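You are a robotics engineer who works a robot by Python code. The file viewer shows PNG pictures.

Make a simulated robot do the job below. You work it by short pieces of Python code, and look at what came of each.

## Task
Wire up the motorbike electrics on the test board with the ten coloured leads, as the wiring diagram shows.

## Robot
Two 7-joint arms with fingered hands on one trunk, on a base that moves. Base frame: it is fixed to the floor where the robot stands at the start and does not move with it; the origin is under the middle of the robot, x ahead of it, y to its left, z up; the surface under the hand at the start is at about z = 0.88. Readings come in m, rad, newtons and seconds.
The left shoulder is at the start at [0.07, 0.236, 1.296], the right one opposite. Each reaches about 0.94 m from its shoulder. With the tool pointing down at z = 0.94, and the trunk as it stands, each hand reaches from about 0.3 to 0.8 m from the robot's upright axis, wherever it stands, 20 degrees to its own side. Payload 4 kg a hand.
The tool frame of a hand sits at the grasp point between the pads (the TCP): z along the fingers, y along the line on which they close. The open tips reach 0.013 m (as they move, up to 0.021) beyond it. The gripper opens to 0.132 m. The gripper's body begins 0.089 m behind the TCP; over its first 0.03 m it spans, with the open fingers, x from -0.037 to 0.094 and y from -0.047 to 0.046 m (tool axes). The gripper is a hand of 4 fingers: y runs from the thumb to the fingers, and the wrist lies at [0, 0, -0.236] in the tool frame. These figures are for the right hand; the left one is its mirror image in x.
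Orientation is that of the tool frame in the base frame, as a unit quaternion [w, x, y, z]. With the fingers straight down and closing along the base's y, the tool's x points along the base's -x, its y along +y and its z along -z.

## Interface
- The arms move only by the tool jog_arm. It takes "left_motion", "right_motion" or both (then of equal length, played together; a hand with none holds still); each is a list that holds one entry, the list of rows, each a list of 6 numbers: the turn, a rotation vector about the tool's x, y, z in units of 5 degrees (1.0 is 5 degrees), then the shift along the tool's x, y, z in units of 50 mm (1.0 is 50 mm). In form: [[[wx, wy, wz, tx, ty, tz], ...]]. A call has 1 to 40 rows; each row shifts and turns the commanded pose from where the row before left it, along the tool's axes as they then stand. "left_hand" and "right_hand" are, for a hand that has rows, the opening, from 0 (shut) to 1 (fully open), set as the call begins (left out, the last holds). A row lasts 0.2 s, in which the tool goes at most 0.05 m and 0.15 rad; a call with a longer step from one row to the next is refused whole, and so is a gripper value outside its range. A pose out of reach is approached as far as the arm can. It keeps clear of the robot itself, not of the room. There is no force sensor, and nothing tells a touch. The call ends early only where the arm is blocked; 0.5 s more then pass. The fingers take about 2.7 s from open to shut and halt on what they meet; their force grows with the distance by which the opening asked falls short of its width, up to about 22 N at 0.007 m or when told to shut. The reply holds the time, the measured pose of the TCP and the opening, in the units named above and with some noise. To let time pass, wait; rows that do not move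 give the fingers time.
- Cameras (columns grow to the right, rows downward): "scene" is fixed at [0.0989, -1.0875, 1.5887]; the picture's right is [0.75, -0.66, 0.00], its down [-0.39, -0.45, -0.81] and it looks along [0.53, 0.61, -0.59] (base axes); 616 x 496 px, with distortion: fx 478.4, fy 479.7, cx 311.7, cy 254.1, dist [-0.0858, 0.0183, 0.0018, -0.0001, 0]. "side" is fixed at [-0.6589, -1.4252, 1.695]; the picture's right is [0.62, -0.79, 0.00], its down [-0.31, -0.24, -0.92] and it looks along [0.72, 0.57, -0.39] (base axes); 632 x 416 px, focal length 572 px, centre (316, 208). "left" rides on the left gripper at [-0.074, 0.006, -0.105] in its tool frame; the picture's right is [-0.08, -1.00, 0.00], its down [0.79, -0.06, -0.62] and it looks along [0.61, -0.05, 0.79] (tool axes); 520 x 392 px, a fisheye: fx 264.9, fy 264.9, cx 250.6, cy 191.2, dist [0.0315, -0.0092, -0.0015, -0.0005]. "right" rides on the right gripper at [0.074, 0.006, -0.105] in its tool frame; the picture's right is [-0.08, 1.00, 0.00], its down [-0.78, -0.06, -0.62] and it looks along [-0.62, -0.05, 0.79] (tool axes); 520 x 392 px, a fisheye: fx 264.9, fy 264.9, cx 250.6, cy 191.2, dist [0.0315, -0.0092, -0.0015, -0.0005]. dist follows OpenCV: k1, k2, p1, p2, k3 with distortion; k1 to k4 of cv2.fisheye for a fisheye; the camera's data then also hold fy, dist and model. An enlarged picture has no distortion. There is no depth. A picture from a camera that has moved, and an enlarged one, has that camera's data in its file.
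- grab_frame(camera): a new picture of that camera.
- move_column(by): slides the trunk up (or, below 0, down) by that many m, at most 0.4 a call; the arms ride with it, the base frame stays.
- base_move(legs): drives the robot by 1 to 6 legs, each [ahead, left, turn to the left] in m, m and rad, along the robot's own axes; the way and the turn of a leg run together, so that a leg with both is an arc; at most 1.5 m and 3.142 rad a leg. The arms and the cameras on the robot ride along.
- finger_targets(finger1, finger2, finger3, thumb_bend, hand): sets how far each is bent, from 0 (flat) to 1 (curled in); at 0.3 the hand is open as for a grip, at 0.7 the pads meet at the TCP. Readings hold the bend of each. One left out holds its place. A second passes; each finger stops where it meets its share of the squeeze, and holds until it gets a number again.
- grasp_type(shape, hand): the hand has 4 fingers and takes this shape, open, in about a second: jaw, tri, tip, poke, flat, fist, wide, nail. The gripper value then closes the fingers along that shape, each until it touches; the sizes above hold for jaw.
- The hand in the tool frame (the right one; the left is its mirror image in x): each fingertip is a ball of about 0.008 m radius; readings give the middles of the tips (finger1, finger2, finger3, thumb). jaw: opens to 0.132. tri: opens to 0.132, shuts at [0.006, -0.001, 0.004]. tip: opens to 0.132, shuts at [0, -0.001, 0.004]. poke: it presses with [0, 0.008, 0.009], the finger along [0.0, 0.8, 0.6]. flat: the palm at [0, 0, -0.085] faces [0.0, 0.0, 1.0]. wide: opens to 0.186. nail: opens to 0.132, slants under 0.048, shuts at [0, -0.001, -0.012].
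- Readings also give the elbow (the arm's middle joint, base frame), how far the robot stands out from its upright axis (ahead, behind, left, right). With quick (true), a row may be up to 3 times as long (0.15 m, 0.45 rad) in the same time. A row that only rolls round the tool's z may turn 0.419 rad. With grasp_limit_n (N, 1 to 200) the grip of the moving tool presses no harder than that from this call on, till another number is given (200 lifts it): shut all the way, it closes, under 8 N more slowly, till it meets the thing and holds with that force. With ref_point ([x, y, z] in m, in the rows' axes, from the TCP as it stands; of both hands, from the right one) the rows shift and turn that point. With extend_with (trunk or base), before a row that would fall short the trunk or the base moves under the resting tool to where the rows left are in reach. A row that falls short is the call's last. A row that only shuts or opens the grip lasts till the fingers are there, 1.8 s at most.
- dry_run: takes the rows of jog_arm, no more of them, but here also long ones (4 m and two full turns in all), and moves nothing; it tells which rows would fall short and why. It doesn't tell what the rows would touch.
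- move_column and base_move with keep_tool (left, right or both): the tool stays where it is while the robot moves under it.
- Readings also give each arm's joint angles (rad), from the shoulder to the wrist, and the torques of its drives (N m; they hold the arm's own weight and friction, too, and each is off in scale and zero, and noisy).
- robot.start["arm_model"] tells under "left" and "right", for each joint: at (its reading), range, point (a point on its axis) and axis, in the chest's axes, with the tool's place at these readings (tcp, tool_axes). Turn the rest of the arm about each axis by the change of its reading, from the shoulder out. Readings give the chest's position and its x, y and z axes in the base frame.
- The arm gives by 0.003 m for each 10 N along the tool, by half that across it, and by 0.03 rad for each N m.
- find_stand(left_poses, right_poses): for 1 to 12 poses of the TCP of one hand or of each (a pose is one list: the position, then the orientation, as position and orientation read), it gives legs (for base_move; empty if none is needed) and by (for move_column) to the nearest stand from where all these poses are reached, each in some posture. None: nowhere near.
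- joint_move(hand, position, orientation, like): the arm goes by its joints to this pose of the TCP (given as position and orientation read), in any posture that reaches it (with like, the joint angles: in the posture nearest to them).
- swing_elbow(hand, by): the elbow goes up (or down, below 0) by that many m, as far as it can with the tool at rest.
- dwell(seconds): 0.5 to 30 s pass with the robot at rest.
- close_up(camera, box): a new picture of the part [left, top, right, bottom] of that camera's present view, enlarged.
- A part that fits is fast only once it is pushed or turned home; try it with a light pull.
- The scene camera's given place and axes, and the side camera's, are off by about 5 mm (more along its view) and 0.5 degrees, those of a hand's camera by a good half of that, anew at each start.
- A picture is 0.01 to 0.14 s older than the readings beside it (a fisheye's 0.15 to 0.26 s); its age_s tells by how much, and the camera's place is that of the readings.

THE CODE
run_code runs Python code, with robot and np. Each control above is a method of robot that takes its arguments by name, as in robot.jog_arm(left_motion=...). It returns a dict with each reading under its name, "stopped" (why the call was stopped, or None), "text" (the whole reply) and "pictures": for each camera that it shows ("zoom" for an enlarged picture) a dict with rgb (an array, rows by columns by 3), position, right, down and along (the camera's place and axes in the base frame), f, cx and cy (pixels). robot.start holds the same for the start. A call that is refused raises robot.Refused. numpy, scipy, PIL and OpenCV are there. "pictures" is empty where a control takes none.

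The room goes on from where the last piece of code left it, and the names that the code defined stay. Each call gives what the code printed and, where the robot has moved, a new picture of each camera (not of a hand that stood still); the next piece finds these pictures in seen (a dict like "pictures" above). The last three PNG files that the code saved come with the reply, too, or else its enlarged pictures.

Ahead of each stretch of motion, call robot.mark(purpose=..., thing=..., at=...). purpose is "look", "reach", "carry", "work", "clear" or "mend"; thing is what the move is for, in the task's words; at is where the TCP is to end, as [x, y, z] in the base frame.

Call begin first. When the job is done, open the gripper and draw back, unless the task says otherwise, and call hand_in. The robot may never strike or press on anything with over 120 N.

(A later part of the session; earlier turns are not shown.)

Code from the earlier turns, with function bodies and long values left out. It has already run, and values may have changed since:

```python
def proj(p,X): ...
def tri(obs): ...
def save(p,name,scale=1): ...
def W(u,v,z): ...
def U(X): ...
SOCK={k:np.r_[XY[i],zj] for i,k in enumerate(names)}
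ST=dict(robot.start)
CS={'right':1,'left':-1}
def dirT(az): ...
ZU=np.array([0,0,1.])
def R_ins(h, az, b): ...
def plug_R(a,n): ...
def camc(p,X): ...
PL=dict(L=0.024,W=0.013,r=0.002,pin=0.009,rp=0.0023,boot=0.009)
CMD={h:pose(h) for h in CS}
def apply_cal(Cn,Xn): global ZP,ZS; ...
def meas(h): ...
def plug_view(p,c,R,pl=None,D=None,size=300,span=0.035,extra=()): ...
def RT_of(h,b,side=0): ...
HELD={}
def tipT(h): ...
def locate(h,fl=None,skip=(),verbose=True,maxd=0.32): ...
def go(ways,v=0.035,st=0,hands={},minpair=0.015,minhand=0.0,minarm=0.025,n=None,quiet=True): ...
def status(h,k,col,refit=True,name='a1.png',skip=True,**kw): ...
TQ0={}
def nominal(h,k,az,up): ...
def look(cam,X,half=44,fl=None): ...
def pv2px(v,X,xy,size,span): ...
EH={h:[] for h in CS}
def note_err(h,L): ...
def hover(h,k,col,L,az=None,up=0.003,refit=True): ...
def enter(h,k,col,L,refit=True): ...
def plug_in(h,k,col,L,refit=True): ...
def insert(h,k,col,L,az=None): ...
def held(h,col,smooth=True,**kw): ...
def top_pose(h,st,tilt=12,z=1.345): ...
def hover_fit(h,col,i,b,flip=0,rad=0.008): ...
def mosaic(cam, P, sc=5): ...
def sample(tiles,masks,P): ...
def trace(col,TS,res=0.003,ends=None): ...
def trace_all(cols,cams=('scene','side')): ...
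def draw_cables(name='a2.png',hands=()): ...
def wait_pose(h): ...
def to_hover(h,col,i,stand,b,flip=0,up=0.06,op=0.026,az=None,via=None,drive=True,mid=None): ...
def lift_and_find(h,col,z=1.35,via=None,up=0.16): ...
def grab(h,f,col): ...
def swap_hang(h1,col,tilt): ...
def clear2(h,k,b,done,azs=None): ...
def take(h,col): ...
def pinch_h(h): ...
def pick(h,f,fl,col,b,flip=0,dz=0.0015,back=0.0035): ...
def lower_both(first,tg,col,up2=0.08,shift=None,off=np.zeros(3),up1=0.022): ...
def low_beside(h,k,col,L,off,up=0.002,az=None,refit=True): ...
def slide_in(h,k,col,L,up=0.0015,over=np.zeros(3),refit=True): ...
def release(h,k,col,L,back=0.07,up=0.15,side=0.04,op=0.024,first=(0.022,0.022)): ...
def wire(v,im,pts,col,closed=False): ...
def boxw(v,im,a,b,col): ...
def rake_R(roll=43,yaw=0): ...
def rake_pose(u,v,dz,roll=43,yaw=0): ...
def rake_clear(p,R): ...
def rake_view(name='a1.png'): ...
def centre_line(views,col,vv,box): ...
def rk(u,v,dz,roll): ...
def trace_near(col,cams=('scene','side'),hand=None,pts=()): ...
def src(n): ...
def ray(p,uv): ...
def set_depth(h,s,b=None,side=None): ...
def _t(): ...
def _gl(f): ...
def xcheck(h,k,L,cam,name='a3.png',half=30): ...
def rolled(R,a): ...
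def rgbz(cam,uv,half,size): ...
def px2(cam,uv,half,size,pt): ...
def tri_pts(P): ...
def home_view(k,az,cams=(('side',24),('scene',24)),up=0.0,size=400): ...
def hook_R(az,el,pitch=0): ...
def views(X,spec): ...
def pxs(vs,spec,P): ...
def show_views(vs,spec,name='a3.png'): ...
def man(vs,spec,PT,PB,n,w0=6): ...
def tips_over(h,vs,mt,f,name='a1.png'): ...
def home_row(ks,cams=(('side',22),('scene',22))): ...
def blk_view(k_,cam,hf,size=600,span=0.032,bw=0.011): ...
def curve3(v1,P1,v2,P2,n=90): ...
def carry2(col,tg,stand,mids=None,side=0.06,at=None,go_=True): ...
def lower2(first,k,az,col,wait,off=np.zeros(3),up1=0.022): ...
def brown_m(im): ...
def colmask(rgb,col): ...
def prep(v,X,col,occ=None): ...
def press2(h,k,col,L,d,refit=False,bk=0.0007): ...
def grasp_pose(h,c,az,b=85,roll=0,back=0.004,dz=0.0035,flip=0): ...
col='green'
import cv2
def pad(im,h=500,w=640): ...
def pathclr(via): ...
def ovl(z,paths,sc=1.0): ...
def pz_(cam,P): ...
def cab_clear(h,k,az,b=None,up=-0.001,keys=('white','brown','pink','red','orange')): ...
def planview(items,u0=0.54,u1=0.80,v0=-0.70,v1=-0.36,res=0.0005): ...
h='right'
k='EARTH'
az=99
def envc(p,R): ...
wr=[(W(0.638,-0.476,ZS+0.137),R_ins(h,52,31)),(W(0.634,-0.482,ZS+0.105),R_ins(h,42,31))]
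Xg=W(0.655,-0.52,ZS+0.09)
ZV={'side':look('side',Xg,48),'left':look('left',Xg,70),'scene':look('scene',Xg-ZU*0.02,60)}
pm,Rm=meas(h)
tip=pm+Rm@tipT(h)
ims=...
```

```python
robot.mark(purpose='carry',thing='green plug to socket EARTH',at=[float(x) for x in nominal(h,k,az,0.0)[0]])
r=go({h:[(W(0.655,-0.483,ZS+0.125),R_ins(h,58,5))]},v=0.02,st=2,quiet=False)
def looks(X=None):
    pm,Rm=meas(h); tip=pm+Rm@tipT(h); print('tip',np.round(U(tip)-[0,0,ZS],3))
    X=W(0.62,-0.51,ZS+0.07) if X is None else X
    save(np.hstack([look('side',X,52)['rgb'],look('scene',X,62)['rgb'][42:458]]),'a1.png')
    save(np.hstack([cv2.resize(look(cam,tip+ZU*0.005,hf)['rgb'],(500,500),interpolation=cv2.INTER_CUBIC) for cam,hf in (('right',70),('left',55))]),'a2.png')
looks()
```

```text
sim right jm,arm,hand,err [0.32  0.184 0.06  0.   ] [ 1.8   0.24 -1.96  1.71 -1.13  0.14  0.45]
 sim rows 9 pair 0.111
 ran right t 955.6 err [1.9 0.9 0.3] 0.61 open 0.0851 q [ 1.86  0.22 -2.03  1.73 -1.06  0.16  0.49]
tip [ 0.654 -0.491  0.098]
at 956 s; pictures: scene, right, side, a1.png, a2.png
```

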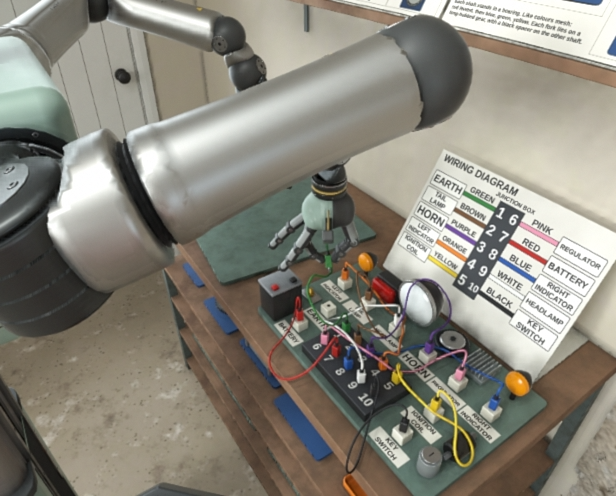

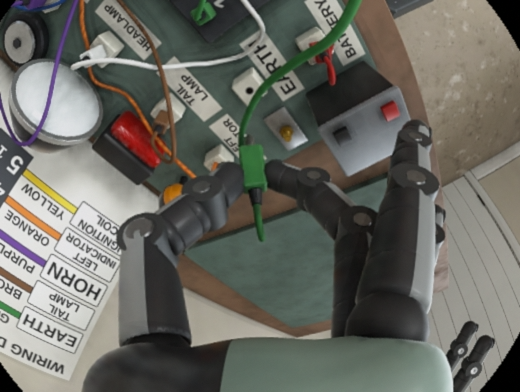

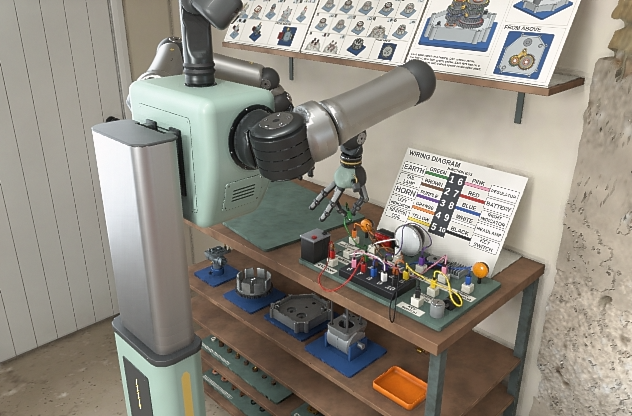

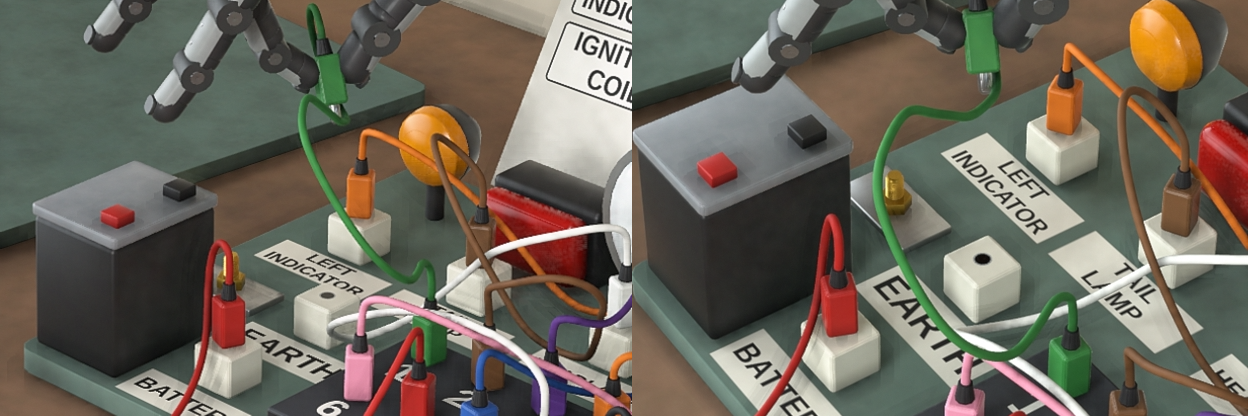

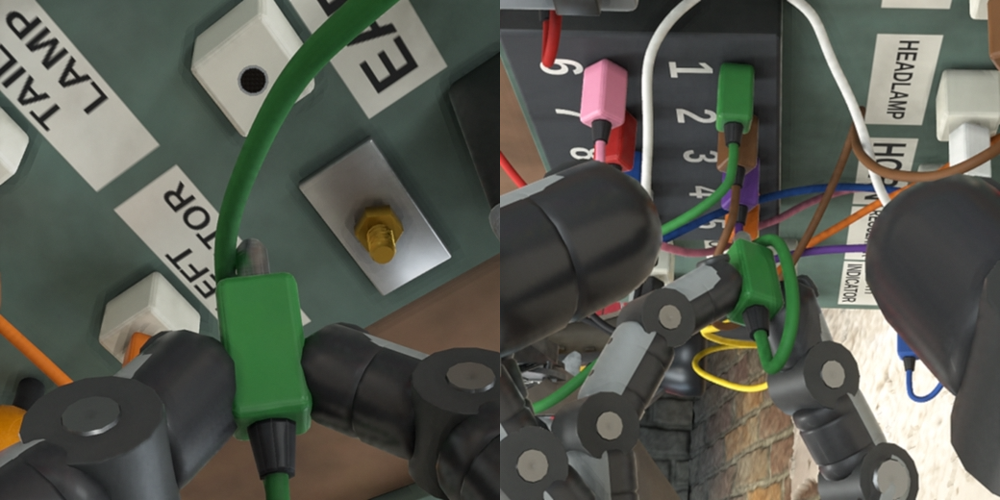

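```python
r=go({h:[(W(0.685,-0.50,ZS+0.16),R_ins(h,90,8)),(W(0.69,-0.503,ZS+0.135),R_ins(h,110,14))]},v=0.02,st=2,quiet=False)
if r is not None: looks(W(0.68,-0.53,ZS+0.08))
```

```text
sim right jm,arm,hand,err [0.341 0.13  0.061 0.   ] [ 1.74  0.35 -1.91  1.52 -1.11  0.34 -0.71]
 sim rows 21 pair 0.122
 ran right t 960.0 err [ 2.3  1.6 -1.1] 0.29 open 0.0851 q [ 1.92  0.28 -2.18  1.59 -0.85  0.46 -0.56]
tip [ 0.697 -0.506  0.105]
at 960 s; pictures: scene, right, side, a1.png, a2.png
```

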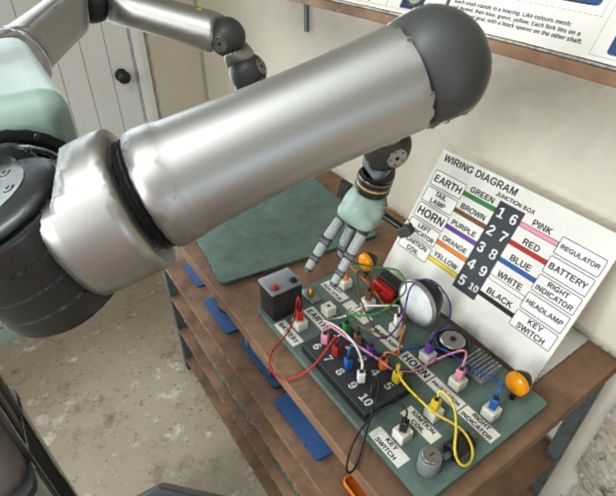

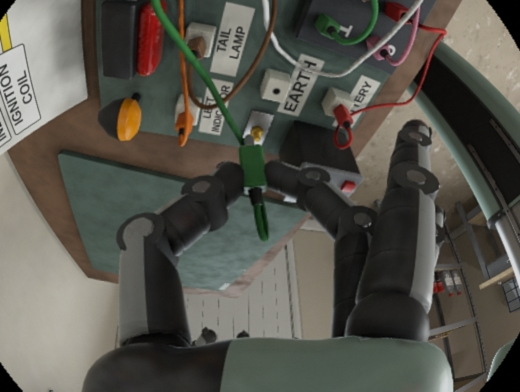

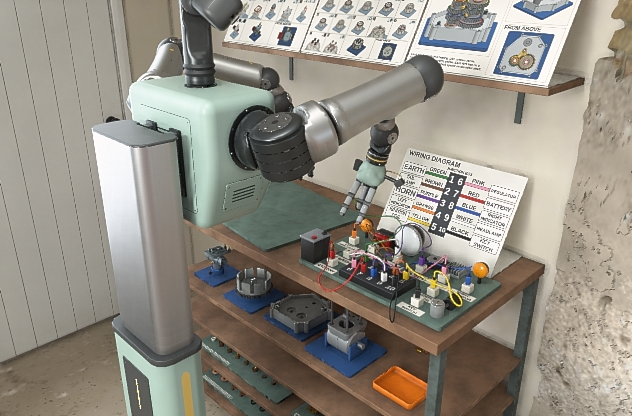

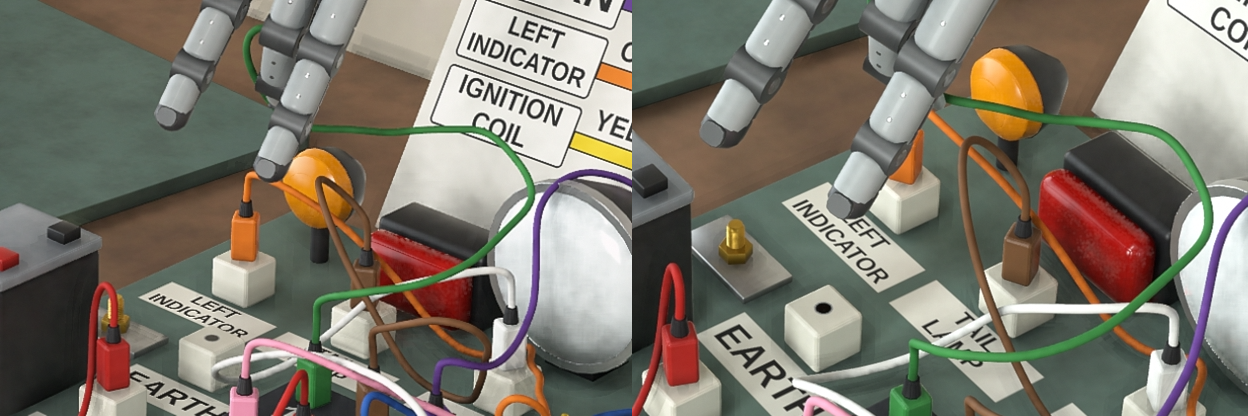

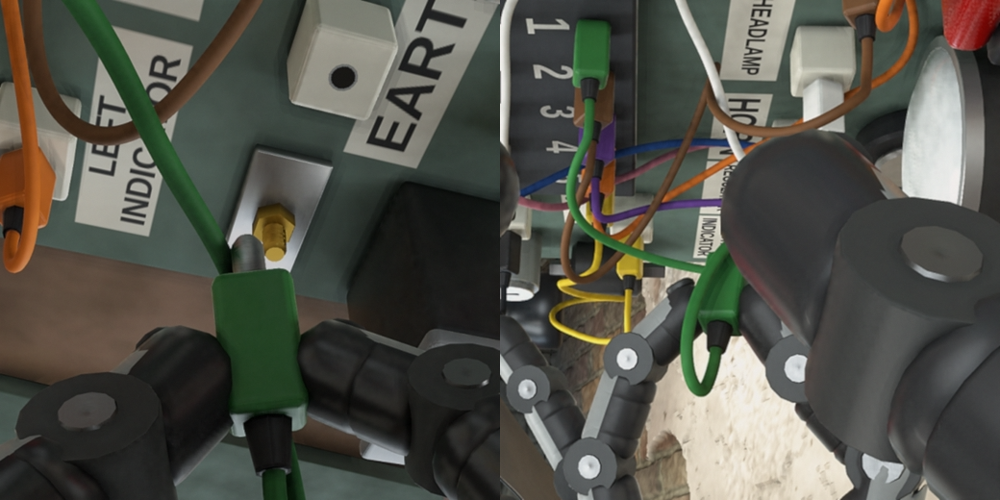

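```python
r=go({h:[(W(0.665,-0.485,ZS+0.105),R_ins(h,97,24)),(W(0.654,-0.482,ZS+0.08),R_ins(h,82,30))]},v=0.018,st=2,quiet=False)
if r is not None: looks(W(0.68,-0.53,ZS+0.06))
```

```text
sim right jm,arm,hand,err [0.428 0.137 0.029 0.   ] [ 1.33  0.64 -1.59  1.8  -0.95 -0.06 -0.35]
 sim rows 15 pair 0.175
 ran right t 963.1 err [ 1.6  1.6 -1.3] 0.23 open 0.0851 q [ 1.67  0.56 -2.07  1.84 -0.6   0.05 -0.18]
tip [ 0.658 -0.479  0.051]
at 963 s; pictures: scene, right, side, a1.png, a2.png
```

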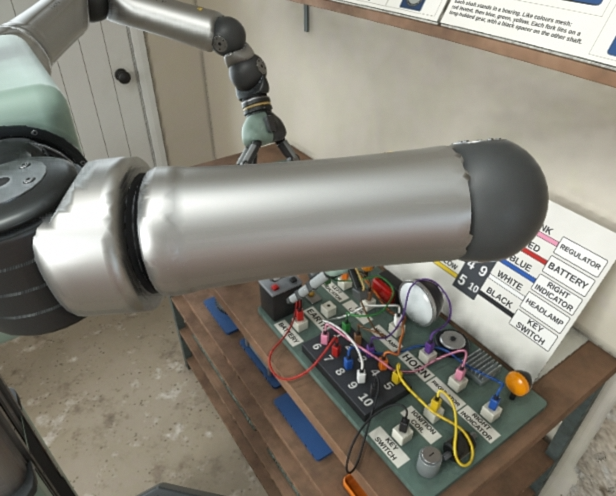

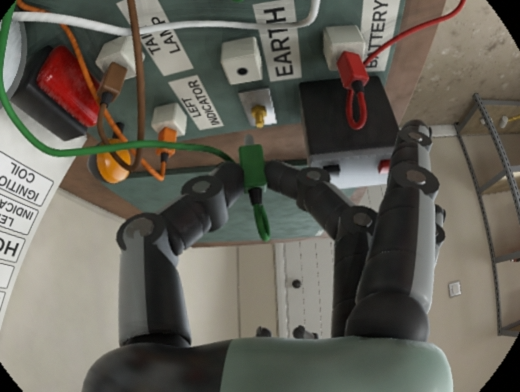

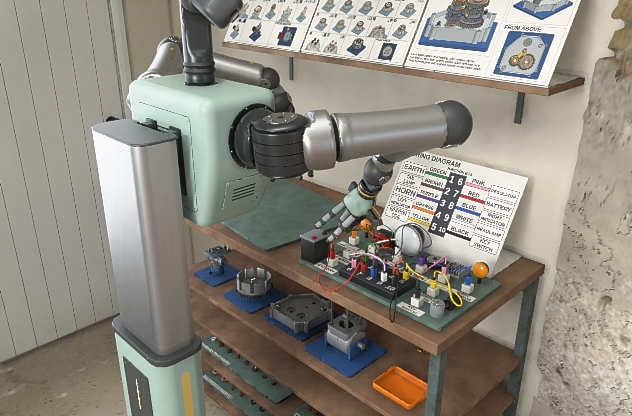

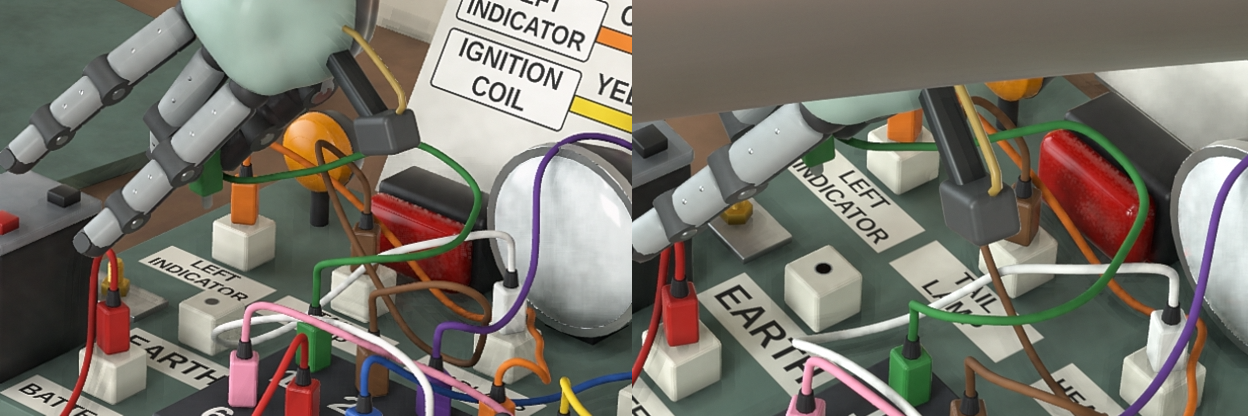

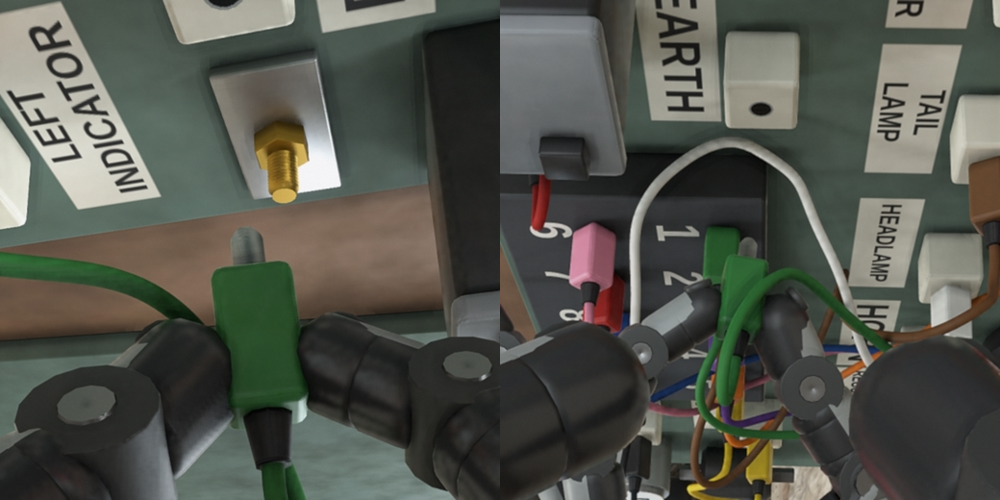

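```python
az=100
for i in range(2): held(h,col,verbose=i==1)
L=status(h,k,col,skip=False)
e=L['p']-CMD[h][0]; print('err',np.round(U(e)*1000,1))
w=[nominal(h,k,96,0.047),nominal(h,k,az,0.022)]; w=[(p_-e,R_) for p_,R_ in w]
r=go({h:w},v=0.016,st=2,quiet=False)
if r is not None:
    L=status(h,k,col,skip=False,name='a3.png'); looks(W(0.67,-0.52,ZS+0.04))
```

```text
held right b 33.7 side -3.0 pinch [-5.2 -0.4  2.6] tip [12.3 -2.8 27.7] dd 0.6 q [4.2, 3.9, 3.3] 0.7 0.7
 held right b 34.6 side -3.0 pinch [-5.4 -0.5  3. ] tip [12.4 -2.8 27.9] dd 0.4 q [4.1, 3.8, 3.4] 0.7 0.6
  EARTH: up0 52.5 fwd 2.8 lat 3.0 up 50.6 tilt f-4.6 l-3.4 holes 1 F 0.0
err [1.1 0.6 0.8]
 sim right jm,arm,hand,err [0.519 0.15  0.03  0.   ] [ 1.28  0.59 -1.61  1.58 -0.95  0.2  -0.79]
 sim rows 11 pair 0.177
 ran right t 965.4 err [ 0.2  1.9 -0.9] 0.34 open 0.0851 q [ 1.61  0.52 -2.13  1.65 -0.52  0.33 -0.55]
 held right b 36.0 side -3.4 pinch [-5.1 -0.3  2.5] tip [13.2 -2.9 27. ] dd -0.5 q [3.9, 3.4, 2.9] 0.8 1.9
  EARTH: up0 20.1 fwd 1.3 lat -0.6 up 19.4 tilt f-1.4 l-3.5 holes 1 F 0.0
tip [ 0.661 -0.481  0.019]
at 965 s; pictures: scene, right, side, a3.png, a1.png, a2.png
```

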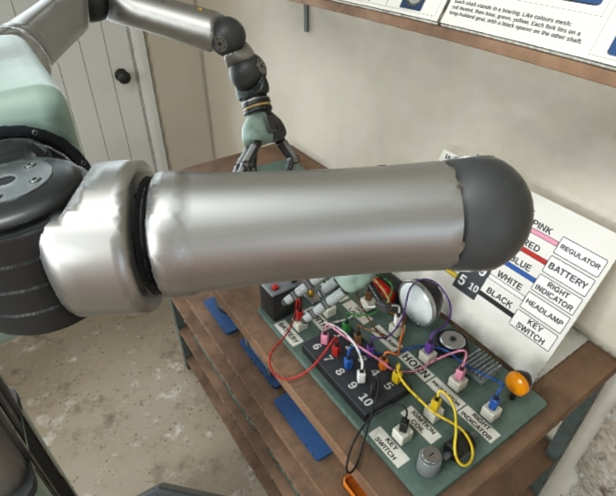

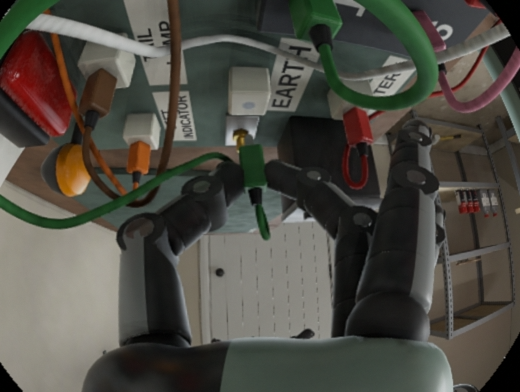

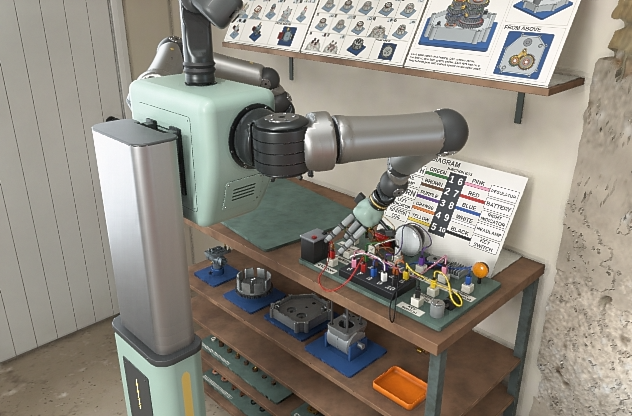

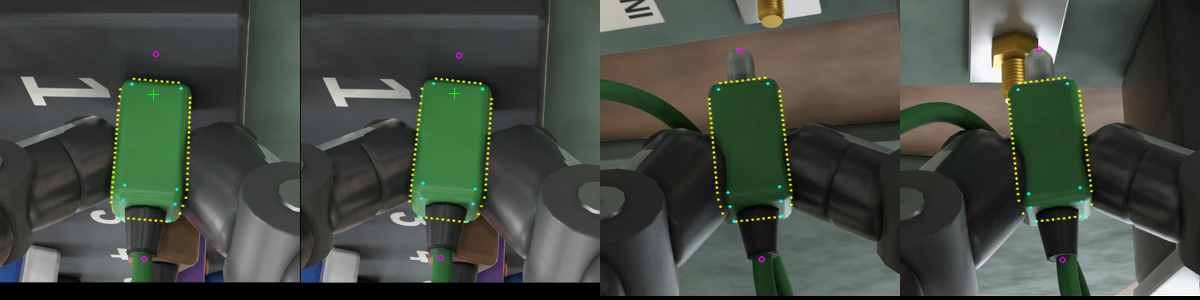

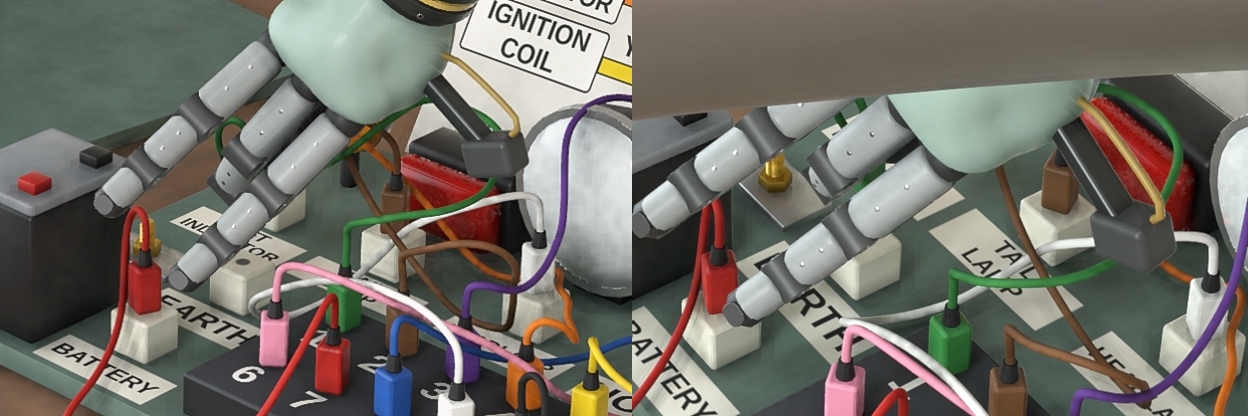

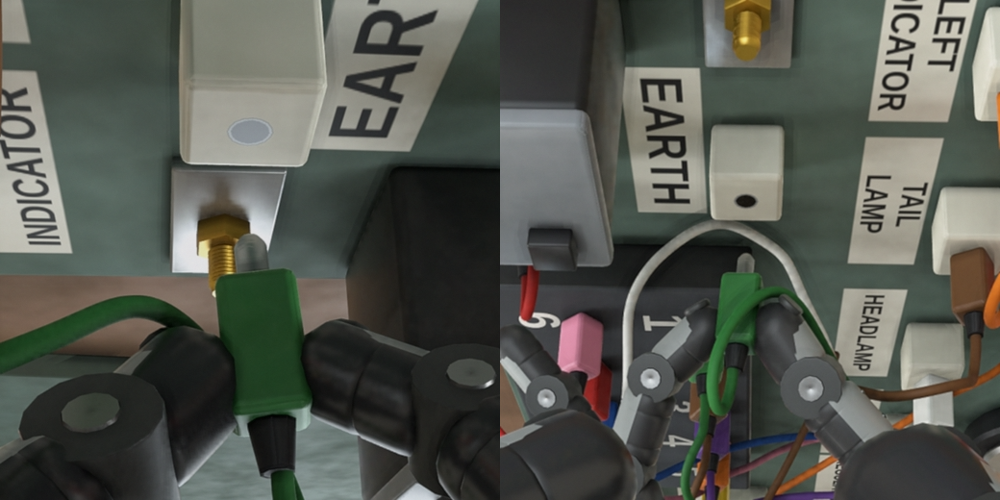

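```python
Lr=locate('right',maxd=0.5); Ll=locate('left',maxd=0.5)
H=HELD[h]; cW=Lr['p']+Lr['R']@H['c']; RW=Lr['R']@H['R']
zr=Lr['corr'](look('right',cW,52,Lr['fl'])); zl=Ll['corr'](look('left',cW,30,Ll['fl'])); zs=look('side',cW,20); zc=look('scene',cW,22)
save(np.hstack([plug_view(z,cW,RW,size=640,span=0.036,extra=[(SOCK[k],(0,255,0))]) for z in (zr,zl)]),'a1.png')
save(np.hstack([plug_view(z,cW,RW,size=560,span=0.036,extra=[(SOCK[k],(0,255,0))]) for z in (zs,zc)]),'a2.png')
print(H['ds'],H['b'],H['side'])
```

```text
locate right ['EARTH'] max 0.0 shift [0.6 0.4 0.5] sd [0.3 1.1 0.8]
 locate left ['EARTH'] max 0.1 shift [ 1.2 -0.1  0.1] sd [0.7 1.1 1. ]
[np.float64(0.019835167298414384), np.float64(0.019835167298414384), np.float64(0.020190903371089138), np.float64(0.01893777231370875), np.float64(0.018905615960427617), np.float64(0.019672404917769386), np.float64(0.01746515645390323), np.float64(0.020285312595903087), np.float64(0.020230651627807603), np.float64(0.020470418425270902), np.float64(0.01998171532482166), np.float64(0.020062290790270124), np.float64(0.01898921554414807)] 36.0 -3.3655021139277084
at 965 s; pictures: a1.png, a2.png
```

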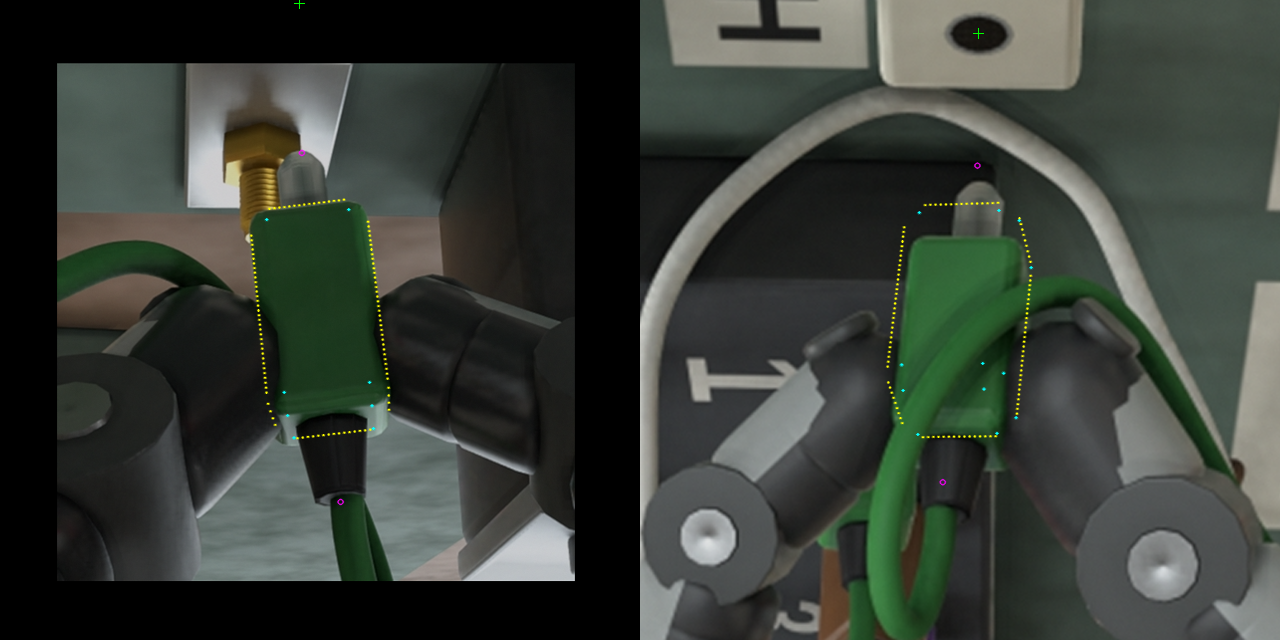

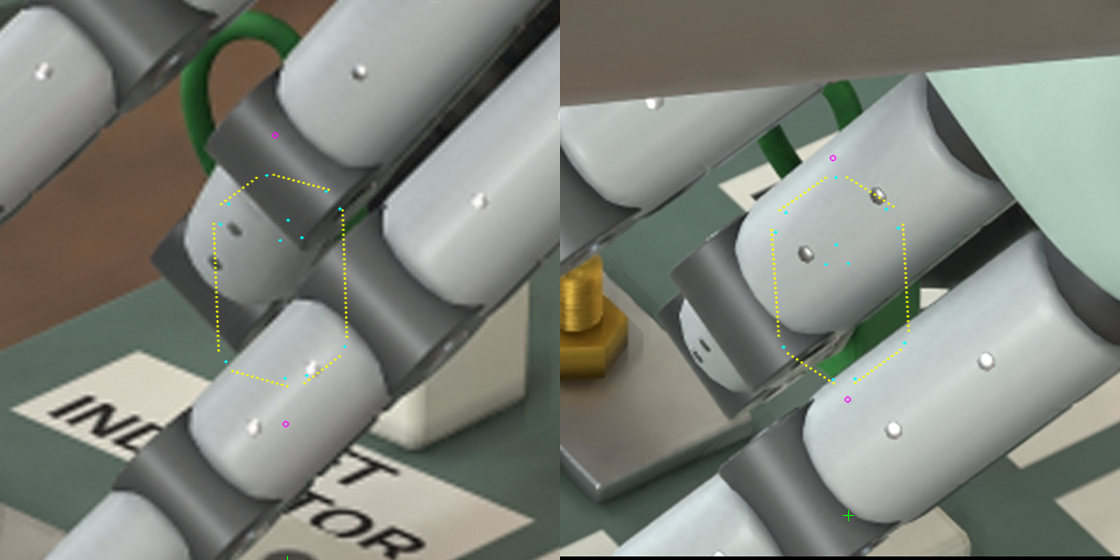

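```python
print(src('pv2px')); print(PL)
def pvp(z,c,pt,size,span):
    u0=proj(z,c); pxm=z['f']/camc(z,c)[2]; sc=size/(2*span*pxm); return u0+(np.array(pt,float)-size/2)/sc
A_,e1=tri([(zr,pvp(zr,cW,(302.5,174),640,0.036)),(zl,pvp(zl,cW,(338,205),640,0.036))])
B_,e2=tri([(zr,pvp(zr,cW,(340,497),640,0.036)),(zl,pvp(zl,cW,(300,514),640,0.036))])
a_=(A_-B_); ln=np.linalg.norm(a_); a_/=ln; tip2=A_+a_*0.0027
print('len',round((ln+0.0027)*1000,1),e1,e2)
at=Lr['R'].T@a_; print('b',np.degrees(np.arctan2(at[0]*CS[h],at[2])),'side',np.degrees(np.arcsin(at[1])),'axis',np.round(U(a_),3))
print('tip-hole',np.round(U(tip2-SOCK[k])*1000,1),'model',np.round(U(Lr['p']+Lr['R']@tipT(h)-SOCK[k])*1000,1))
tt=Lr['R'].T@(tip2-Lr['p']); print('tip in tool',np.round(tt*1000,1),'depth',tt@np.array([-0.42*CS[h],0,0.9075]))
# plug 1 and block corners as extra landmarks
for nm,Lx in (('right',Lr),('left',Ll)):
    z=Lx['corr'](look(nm,SOCK[k]+ZU*0.0,90 if nm=='right' else 60,Lx['fl']))
    im=z['rgb'].copy()
    for j in ('1','TAIL','LEFT','BATT','6','EARTH'):
        for X in (SOCK[j],SOCK[j]+ZU*0.032):
            u=proj(z,X); cv2.drawMarker(im,(int(round(u[0])),int(round(u[1]))),(255,0,0),cv2.MARKER_CROSS,9,1)
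    save(cv2.resize(im,None,fx=1.5,fy=1.5),'a1.png' if nm=='right' else 'a2.png')
```

```text
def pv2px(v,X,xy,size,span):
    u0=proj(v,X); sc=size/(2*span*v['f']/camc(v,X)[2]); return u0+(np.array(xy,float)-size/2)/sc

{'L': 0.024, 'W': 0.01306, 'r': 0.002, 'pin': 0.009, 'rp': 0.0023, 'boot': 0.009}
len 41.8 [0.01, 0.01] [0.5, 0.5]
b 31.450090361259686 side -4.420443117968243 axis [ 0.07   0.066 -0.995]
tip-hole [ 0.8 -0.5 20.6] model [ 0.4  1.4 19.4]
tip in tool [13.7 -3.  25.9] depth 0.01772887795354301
at 965 s; pictures: a1.png, a2.png
```

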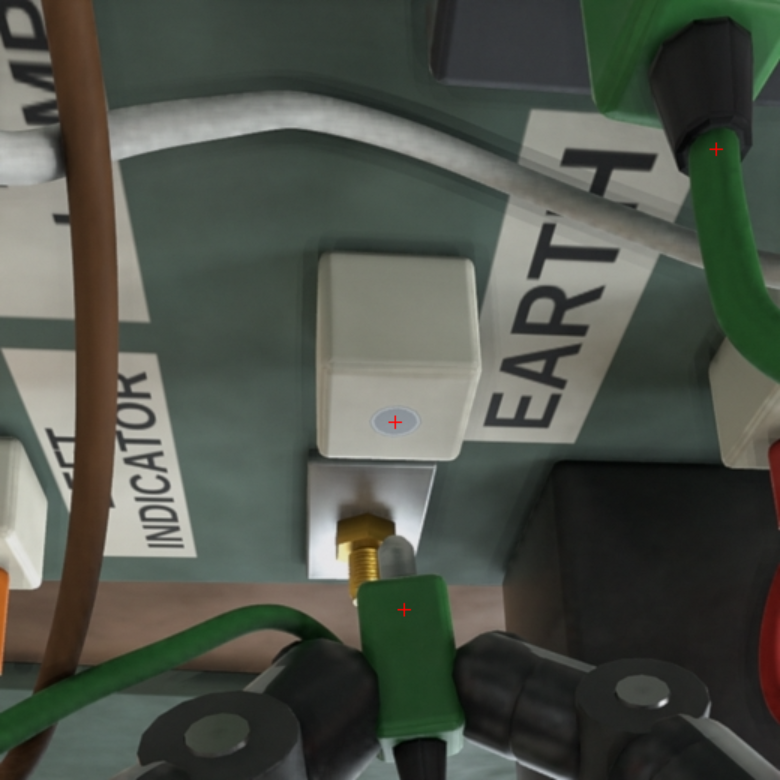

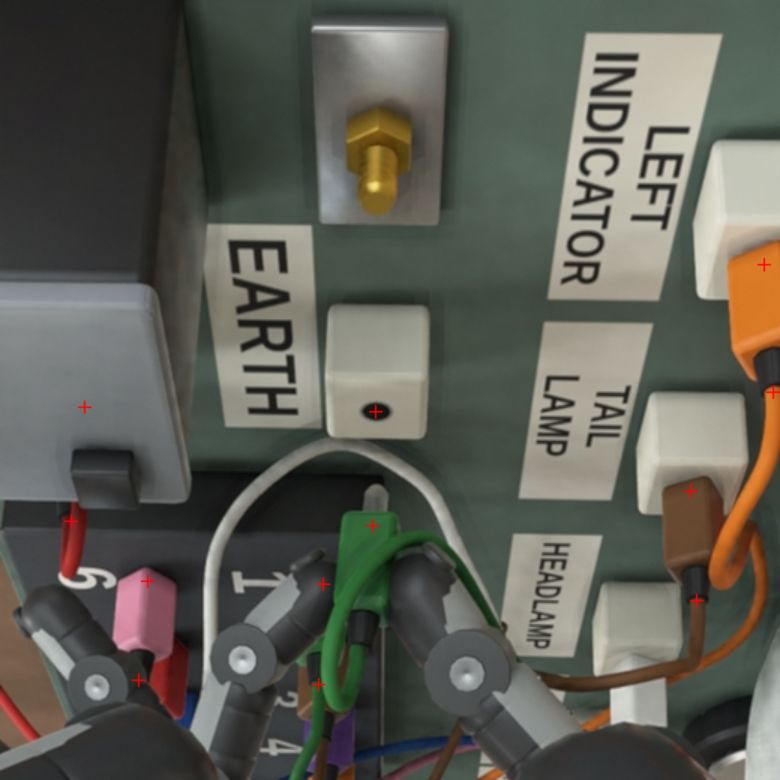

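```python
HELD[h]=set_depth(h,0.018,b=32,side=-3.8); HELD[h]['ds']=[0.018]*4
L=status(h,k,col,skip=False,refit=False)
L=hover(h,k,col,L,az=100,up=0.0035,refit=False)
def duo():
    global Lr,Ll,zr,zl,cW
    Lr=locate('right',maxd=0.5); Ll=locate('left',maxd=0.5); H=HELD[h]; cW=Lr['p']+Lr['R']@H['c']; RW=Lr['R']@H['R']
    zr=Lr['corr'](look('right',cW,56,Lr['fl'])); zl=Ll['corr'](look('left',cW,30,Ll['fl']))
    save(np.hstack([plug_view(z,cW,RW,size=640,span=0.036,extra=[(SOCK[k],(0,255,0))]) for z in (zr,zl)]),'a2.png')
duo(); save(np.hstack([look('side',W(0.64,-0.52,ZS+0.04),46)['rgb'],look('scene',W(0.64,-0.52,ZS+0.03),56)['rgb'][42:458]]),'a3.png')
```

```text
EARTH: up0 20.1 fwd -0.5 lat -0.5 up 20.4 tilt f2.5 l-3.9 holes 1 F 0.0
  EARTH: up0 3.7 fwd -2.6 lat 0.5 up 5.4 tilt f-0.4 l-0.1 holes 1 F 0.0
  errs [[1.3, 2.0, -1.4], [1.1, -0.4, 0.5]]
 locate right ['EARTH'] max 0.0 shift [-0.5  0.1  0.1] sd [0.3 1.1 0.8]
 locate left ['EARTH'] max 0.1 shift [ 1.1 -0.1  0.1] sd [0.7 1.1 1. ]
at 967 s; pictures: scene, right, side, a1.png, a2.png, a3.png
```

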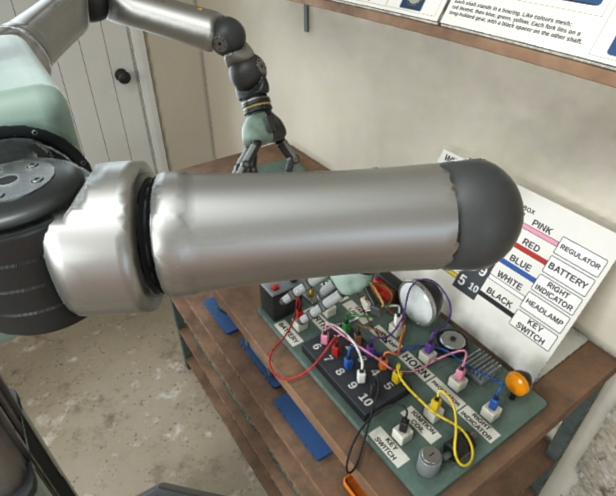

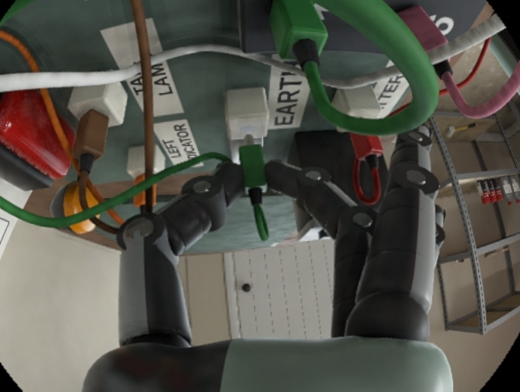

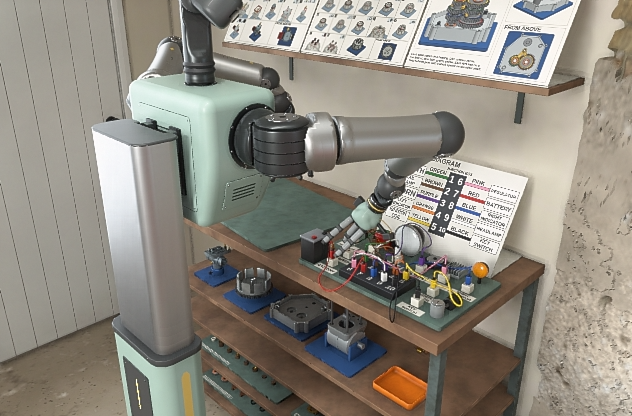

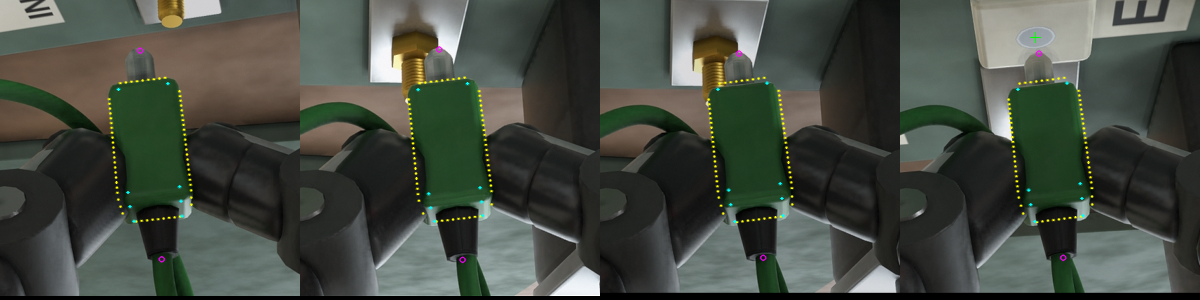

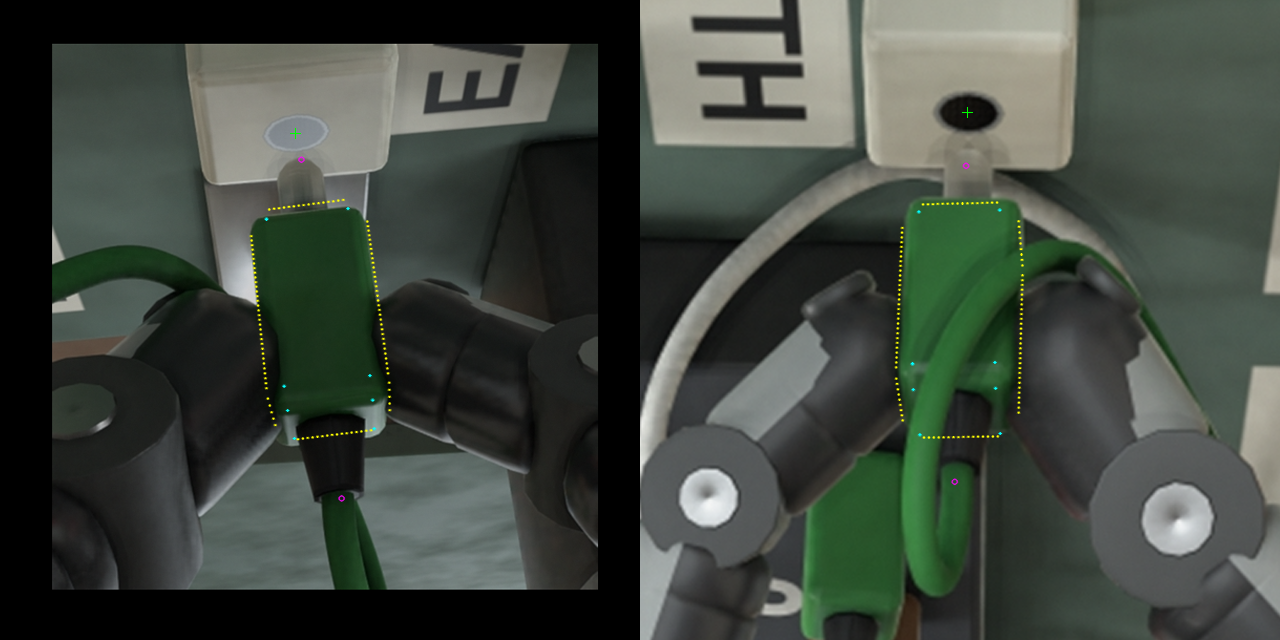

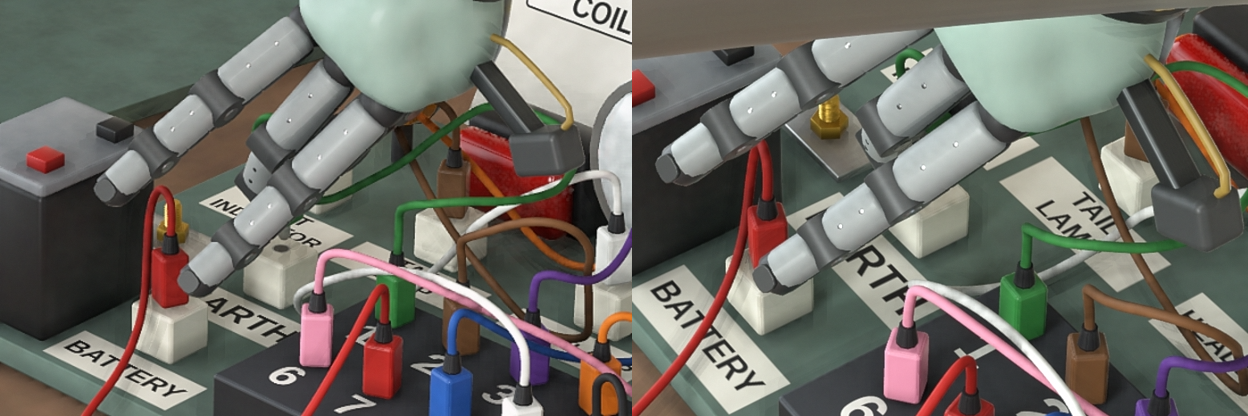

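```python
def duo_tri(tR,bR,tL,bL):
    A_,e1=tri([(zr,pv2px(zr,cW,tR,640,0.036)),(zl,pv2px(zl,cW,tL,640,0.036))]); B_,e2=tri([(zr,pv2px(zr,cW,bR,640,0.036)),(zl,pv2px(zl,cW,bL,640,0.036))])
    a_=(A_-B_); ln=np.linalg.norm(a_); a_/=ln; tip2=A_+a_*0.0024; at=Lr['R'].T@a_
    print('len',round((ln+0.0024)*1000,1),e1,e2,'b',round(np.degrees(np.arctan2(at[0]*CS[h],at[2])),1),'side',round(np.degrees(np.arcsin(at[1])),1),'axis',np.round(U(a_),3))
    print('tip-hole',np.round(U(tip2-SOCK[k])*1000,1),'model',np.round(U(Lr['p']+Lr['R']@tipT(h)-SOCK[k])*1000,1)); return tip2,a_
tip2,a_=duo_tri((301,180),(340,494),(327,162),(317,472))
ims=[]
for z in (zr,zl):
    im=plug_view(z,tip2,plug_R(a_,-dirT(100)),pl=dict(PL,L=0.0001,W=0.0001,r=0.00001,pin=0.0001,boot=0.0001),size=600,span=0.011,extra=[(SOCK[k],(0,255,0))]) if False else None
    u0=proj(z,tip2); pxm=z['f']/camc(z,tip2)[2]; sc=600/(2*0.011*pxm); M=np.array([[sc,0,300-sc*u0[0]],[0,sc,300-sc*u0[1]]]); im=cv2.warpAffine(z['rgb'],M,(600,600),flags=cv2.INTER_CUBIC)
    im=np.clip((im.astype(float)-im.mean())*1.8+130,0,255).astype(np.uint8)
    c2=(proj(z,tip2-a_*0.0024)-u0)*sc+300; cv2.circle(im,(int(c2[0]),int(c2[1])),int(0.0024*pxm*sc),(255,0,255),1,cv2.LINE_AA)
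    c2=(proj(z,SOCK[k])-u0)*sc+300; cv2.drawMarker(im,(int(c2[0]),int(c2[1])),(0,255,0),cv2.MARKER_CROSS,14,1); ims.append(im)
save(np.hstack(ims),'a1.png')
```

```text
len 42.4 [0.03, 0.03] [0.13, 0.13] b 29.7 side -4.0 axis [ 0.004  0.035 -0.999]
tip-hole [ 0.1 -0.1  4.3] model [-0.1 -2.6  5.4]
at 967 s; pictures: a1.png
```

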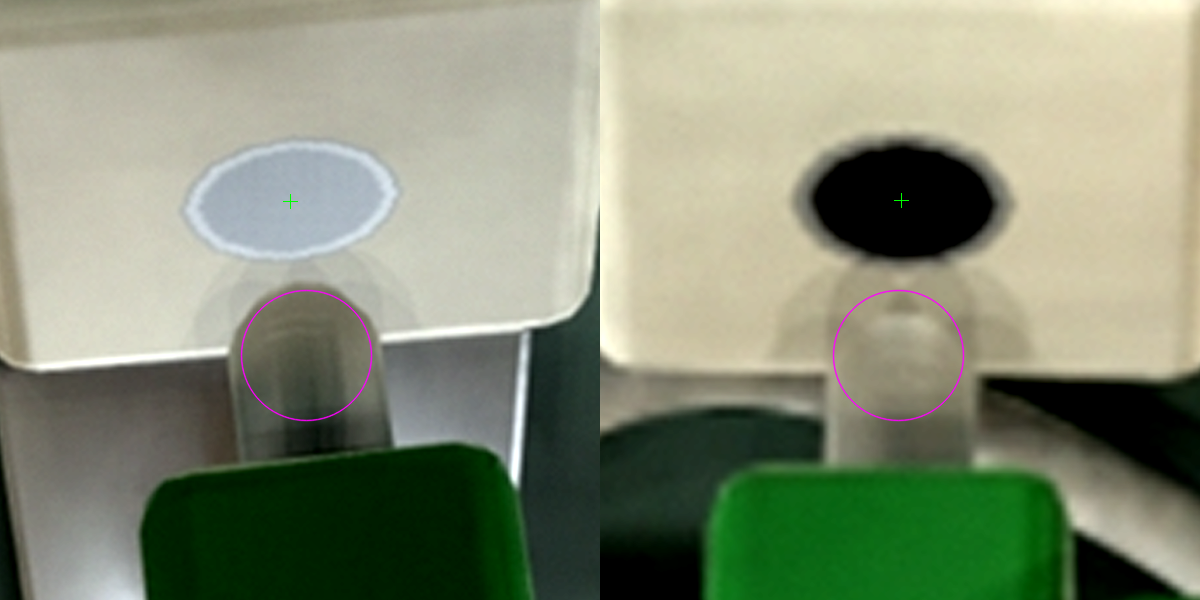

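```python
L=status(h,k,col,skip=False,refit=False)
RT_=RT_of(h,30.8,-3.9); tt=L['R'].T@(SOCK[k]+U(tip2-SOCK[k])[0]*dirT(0)+(-0.0003)*dirT(90)+ZU*0.0046-L['p'])
HELD[h]=dict(HELD[h],c=tt-RT_[:,0]*0.021,R=RT_,b=30.8,side=-3.9); print(np.round(tt*1000,1))
L=status(h,k,col,skip=False,refit=False); EH[h]=[]; note_err(h,L)
TQ0[h]=np.array(ST[h+'_joint torques'])
L=enter(h,k,col,L,refit=False); duo2=True
Ll=locate('left',maxd=0.5,skip=(k,),verbose=False); H=HELD[h]; cW=L['p']+L['R']@H['c']
save(np.hstack([cv2.resize(look('right',cW,56)['rgb'],(600,600)),cv2.resize(look('left',cW,24)['rgb'],(600,600))]),'a2.png')
```

```text
EARTH: up0 3.7 fwd -2.6 lat 0.5 up 5.4 tilt f-0.4 l-0.1 holes 1 F 0.0
[12.1 -3.2 28. ]
  EARTH: up0 4.4 fwd -0.3 lat -0.0 up 4.6 tilt f0.8 l-0.4 holes 1 F 0.0
  EARTH: up0 -3.2 fwd 1.6 lat -1.7 up -4.2 tilt f0.5 l0.1 holes 0 F 3.7
at 968 s; pictures: scene, right, side, a1.png, a2.png
```

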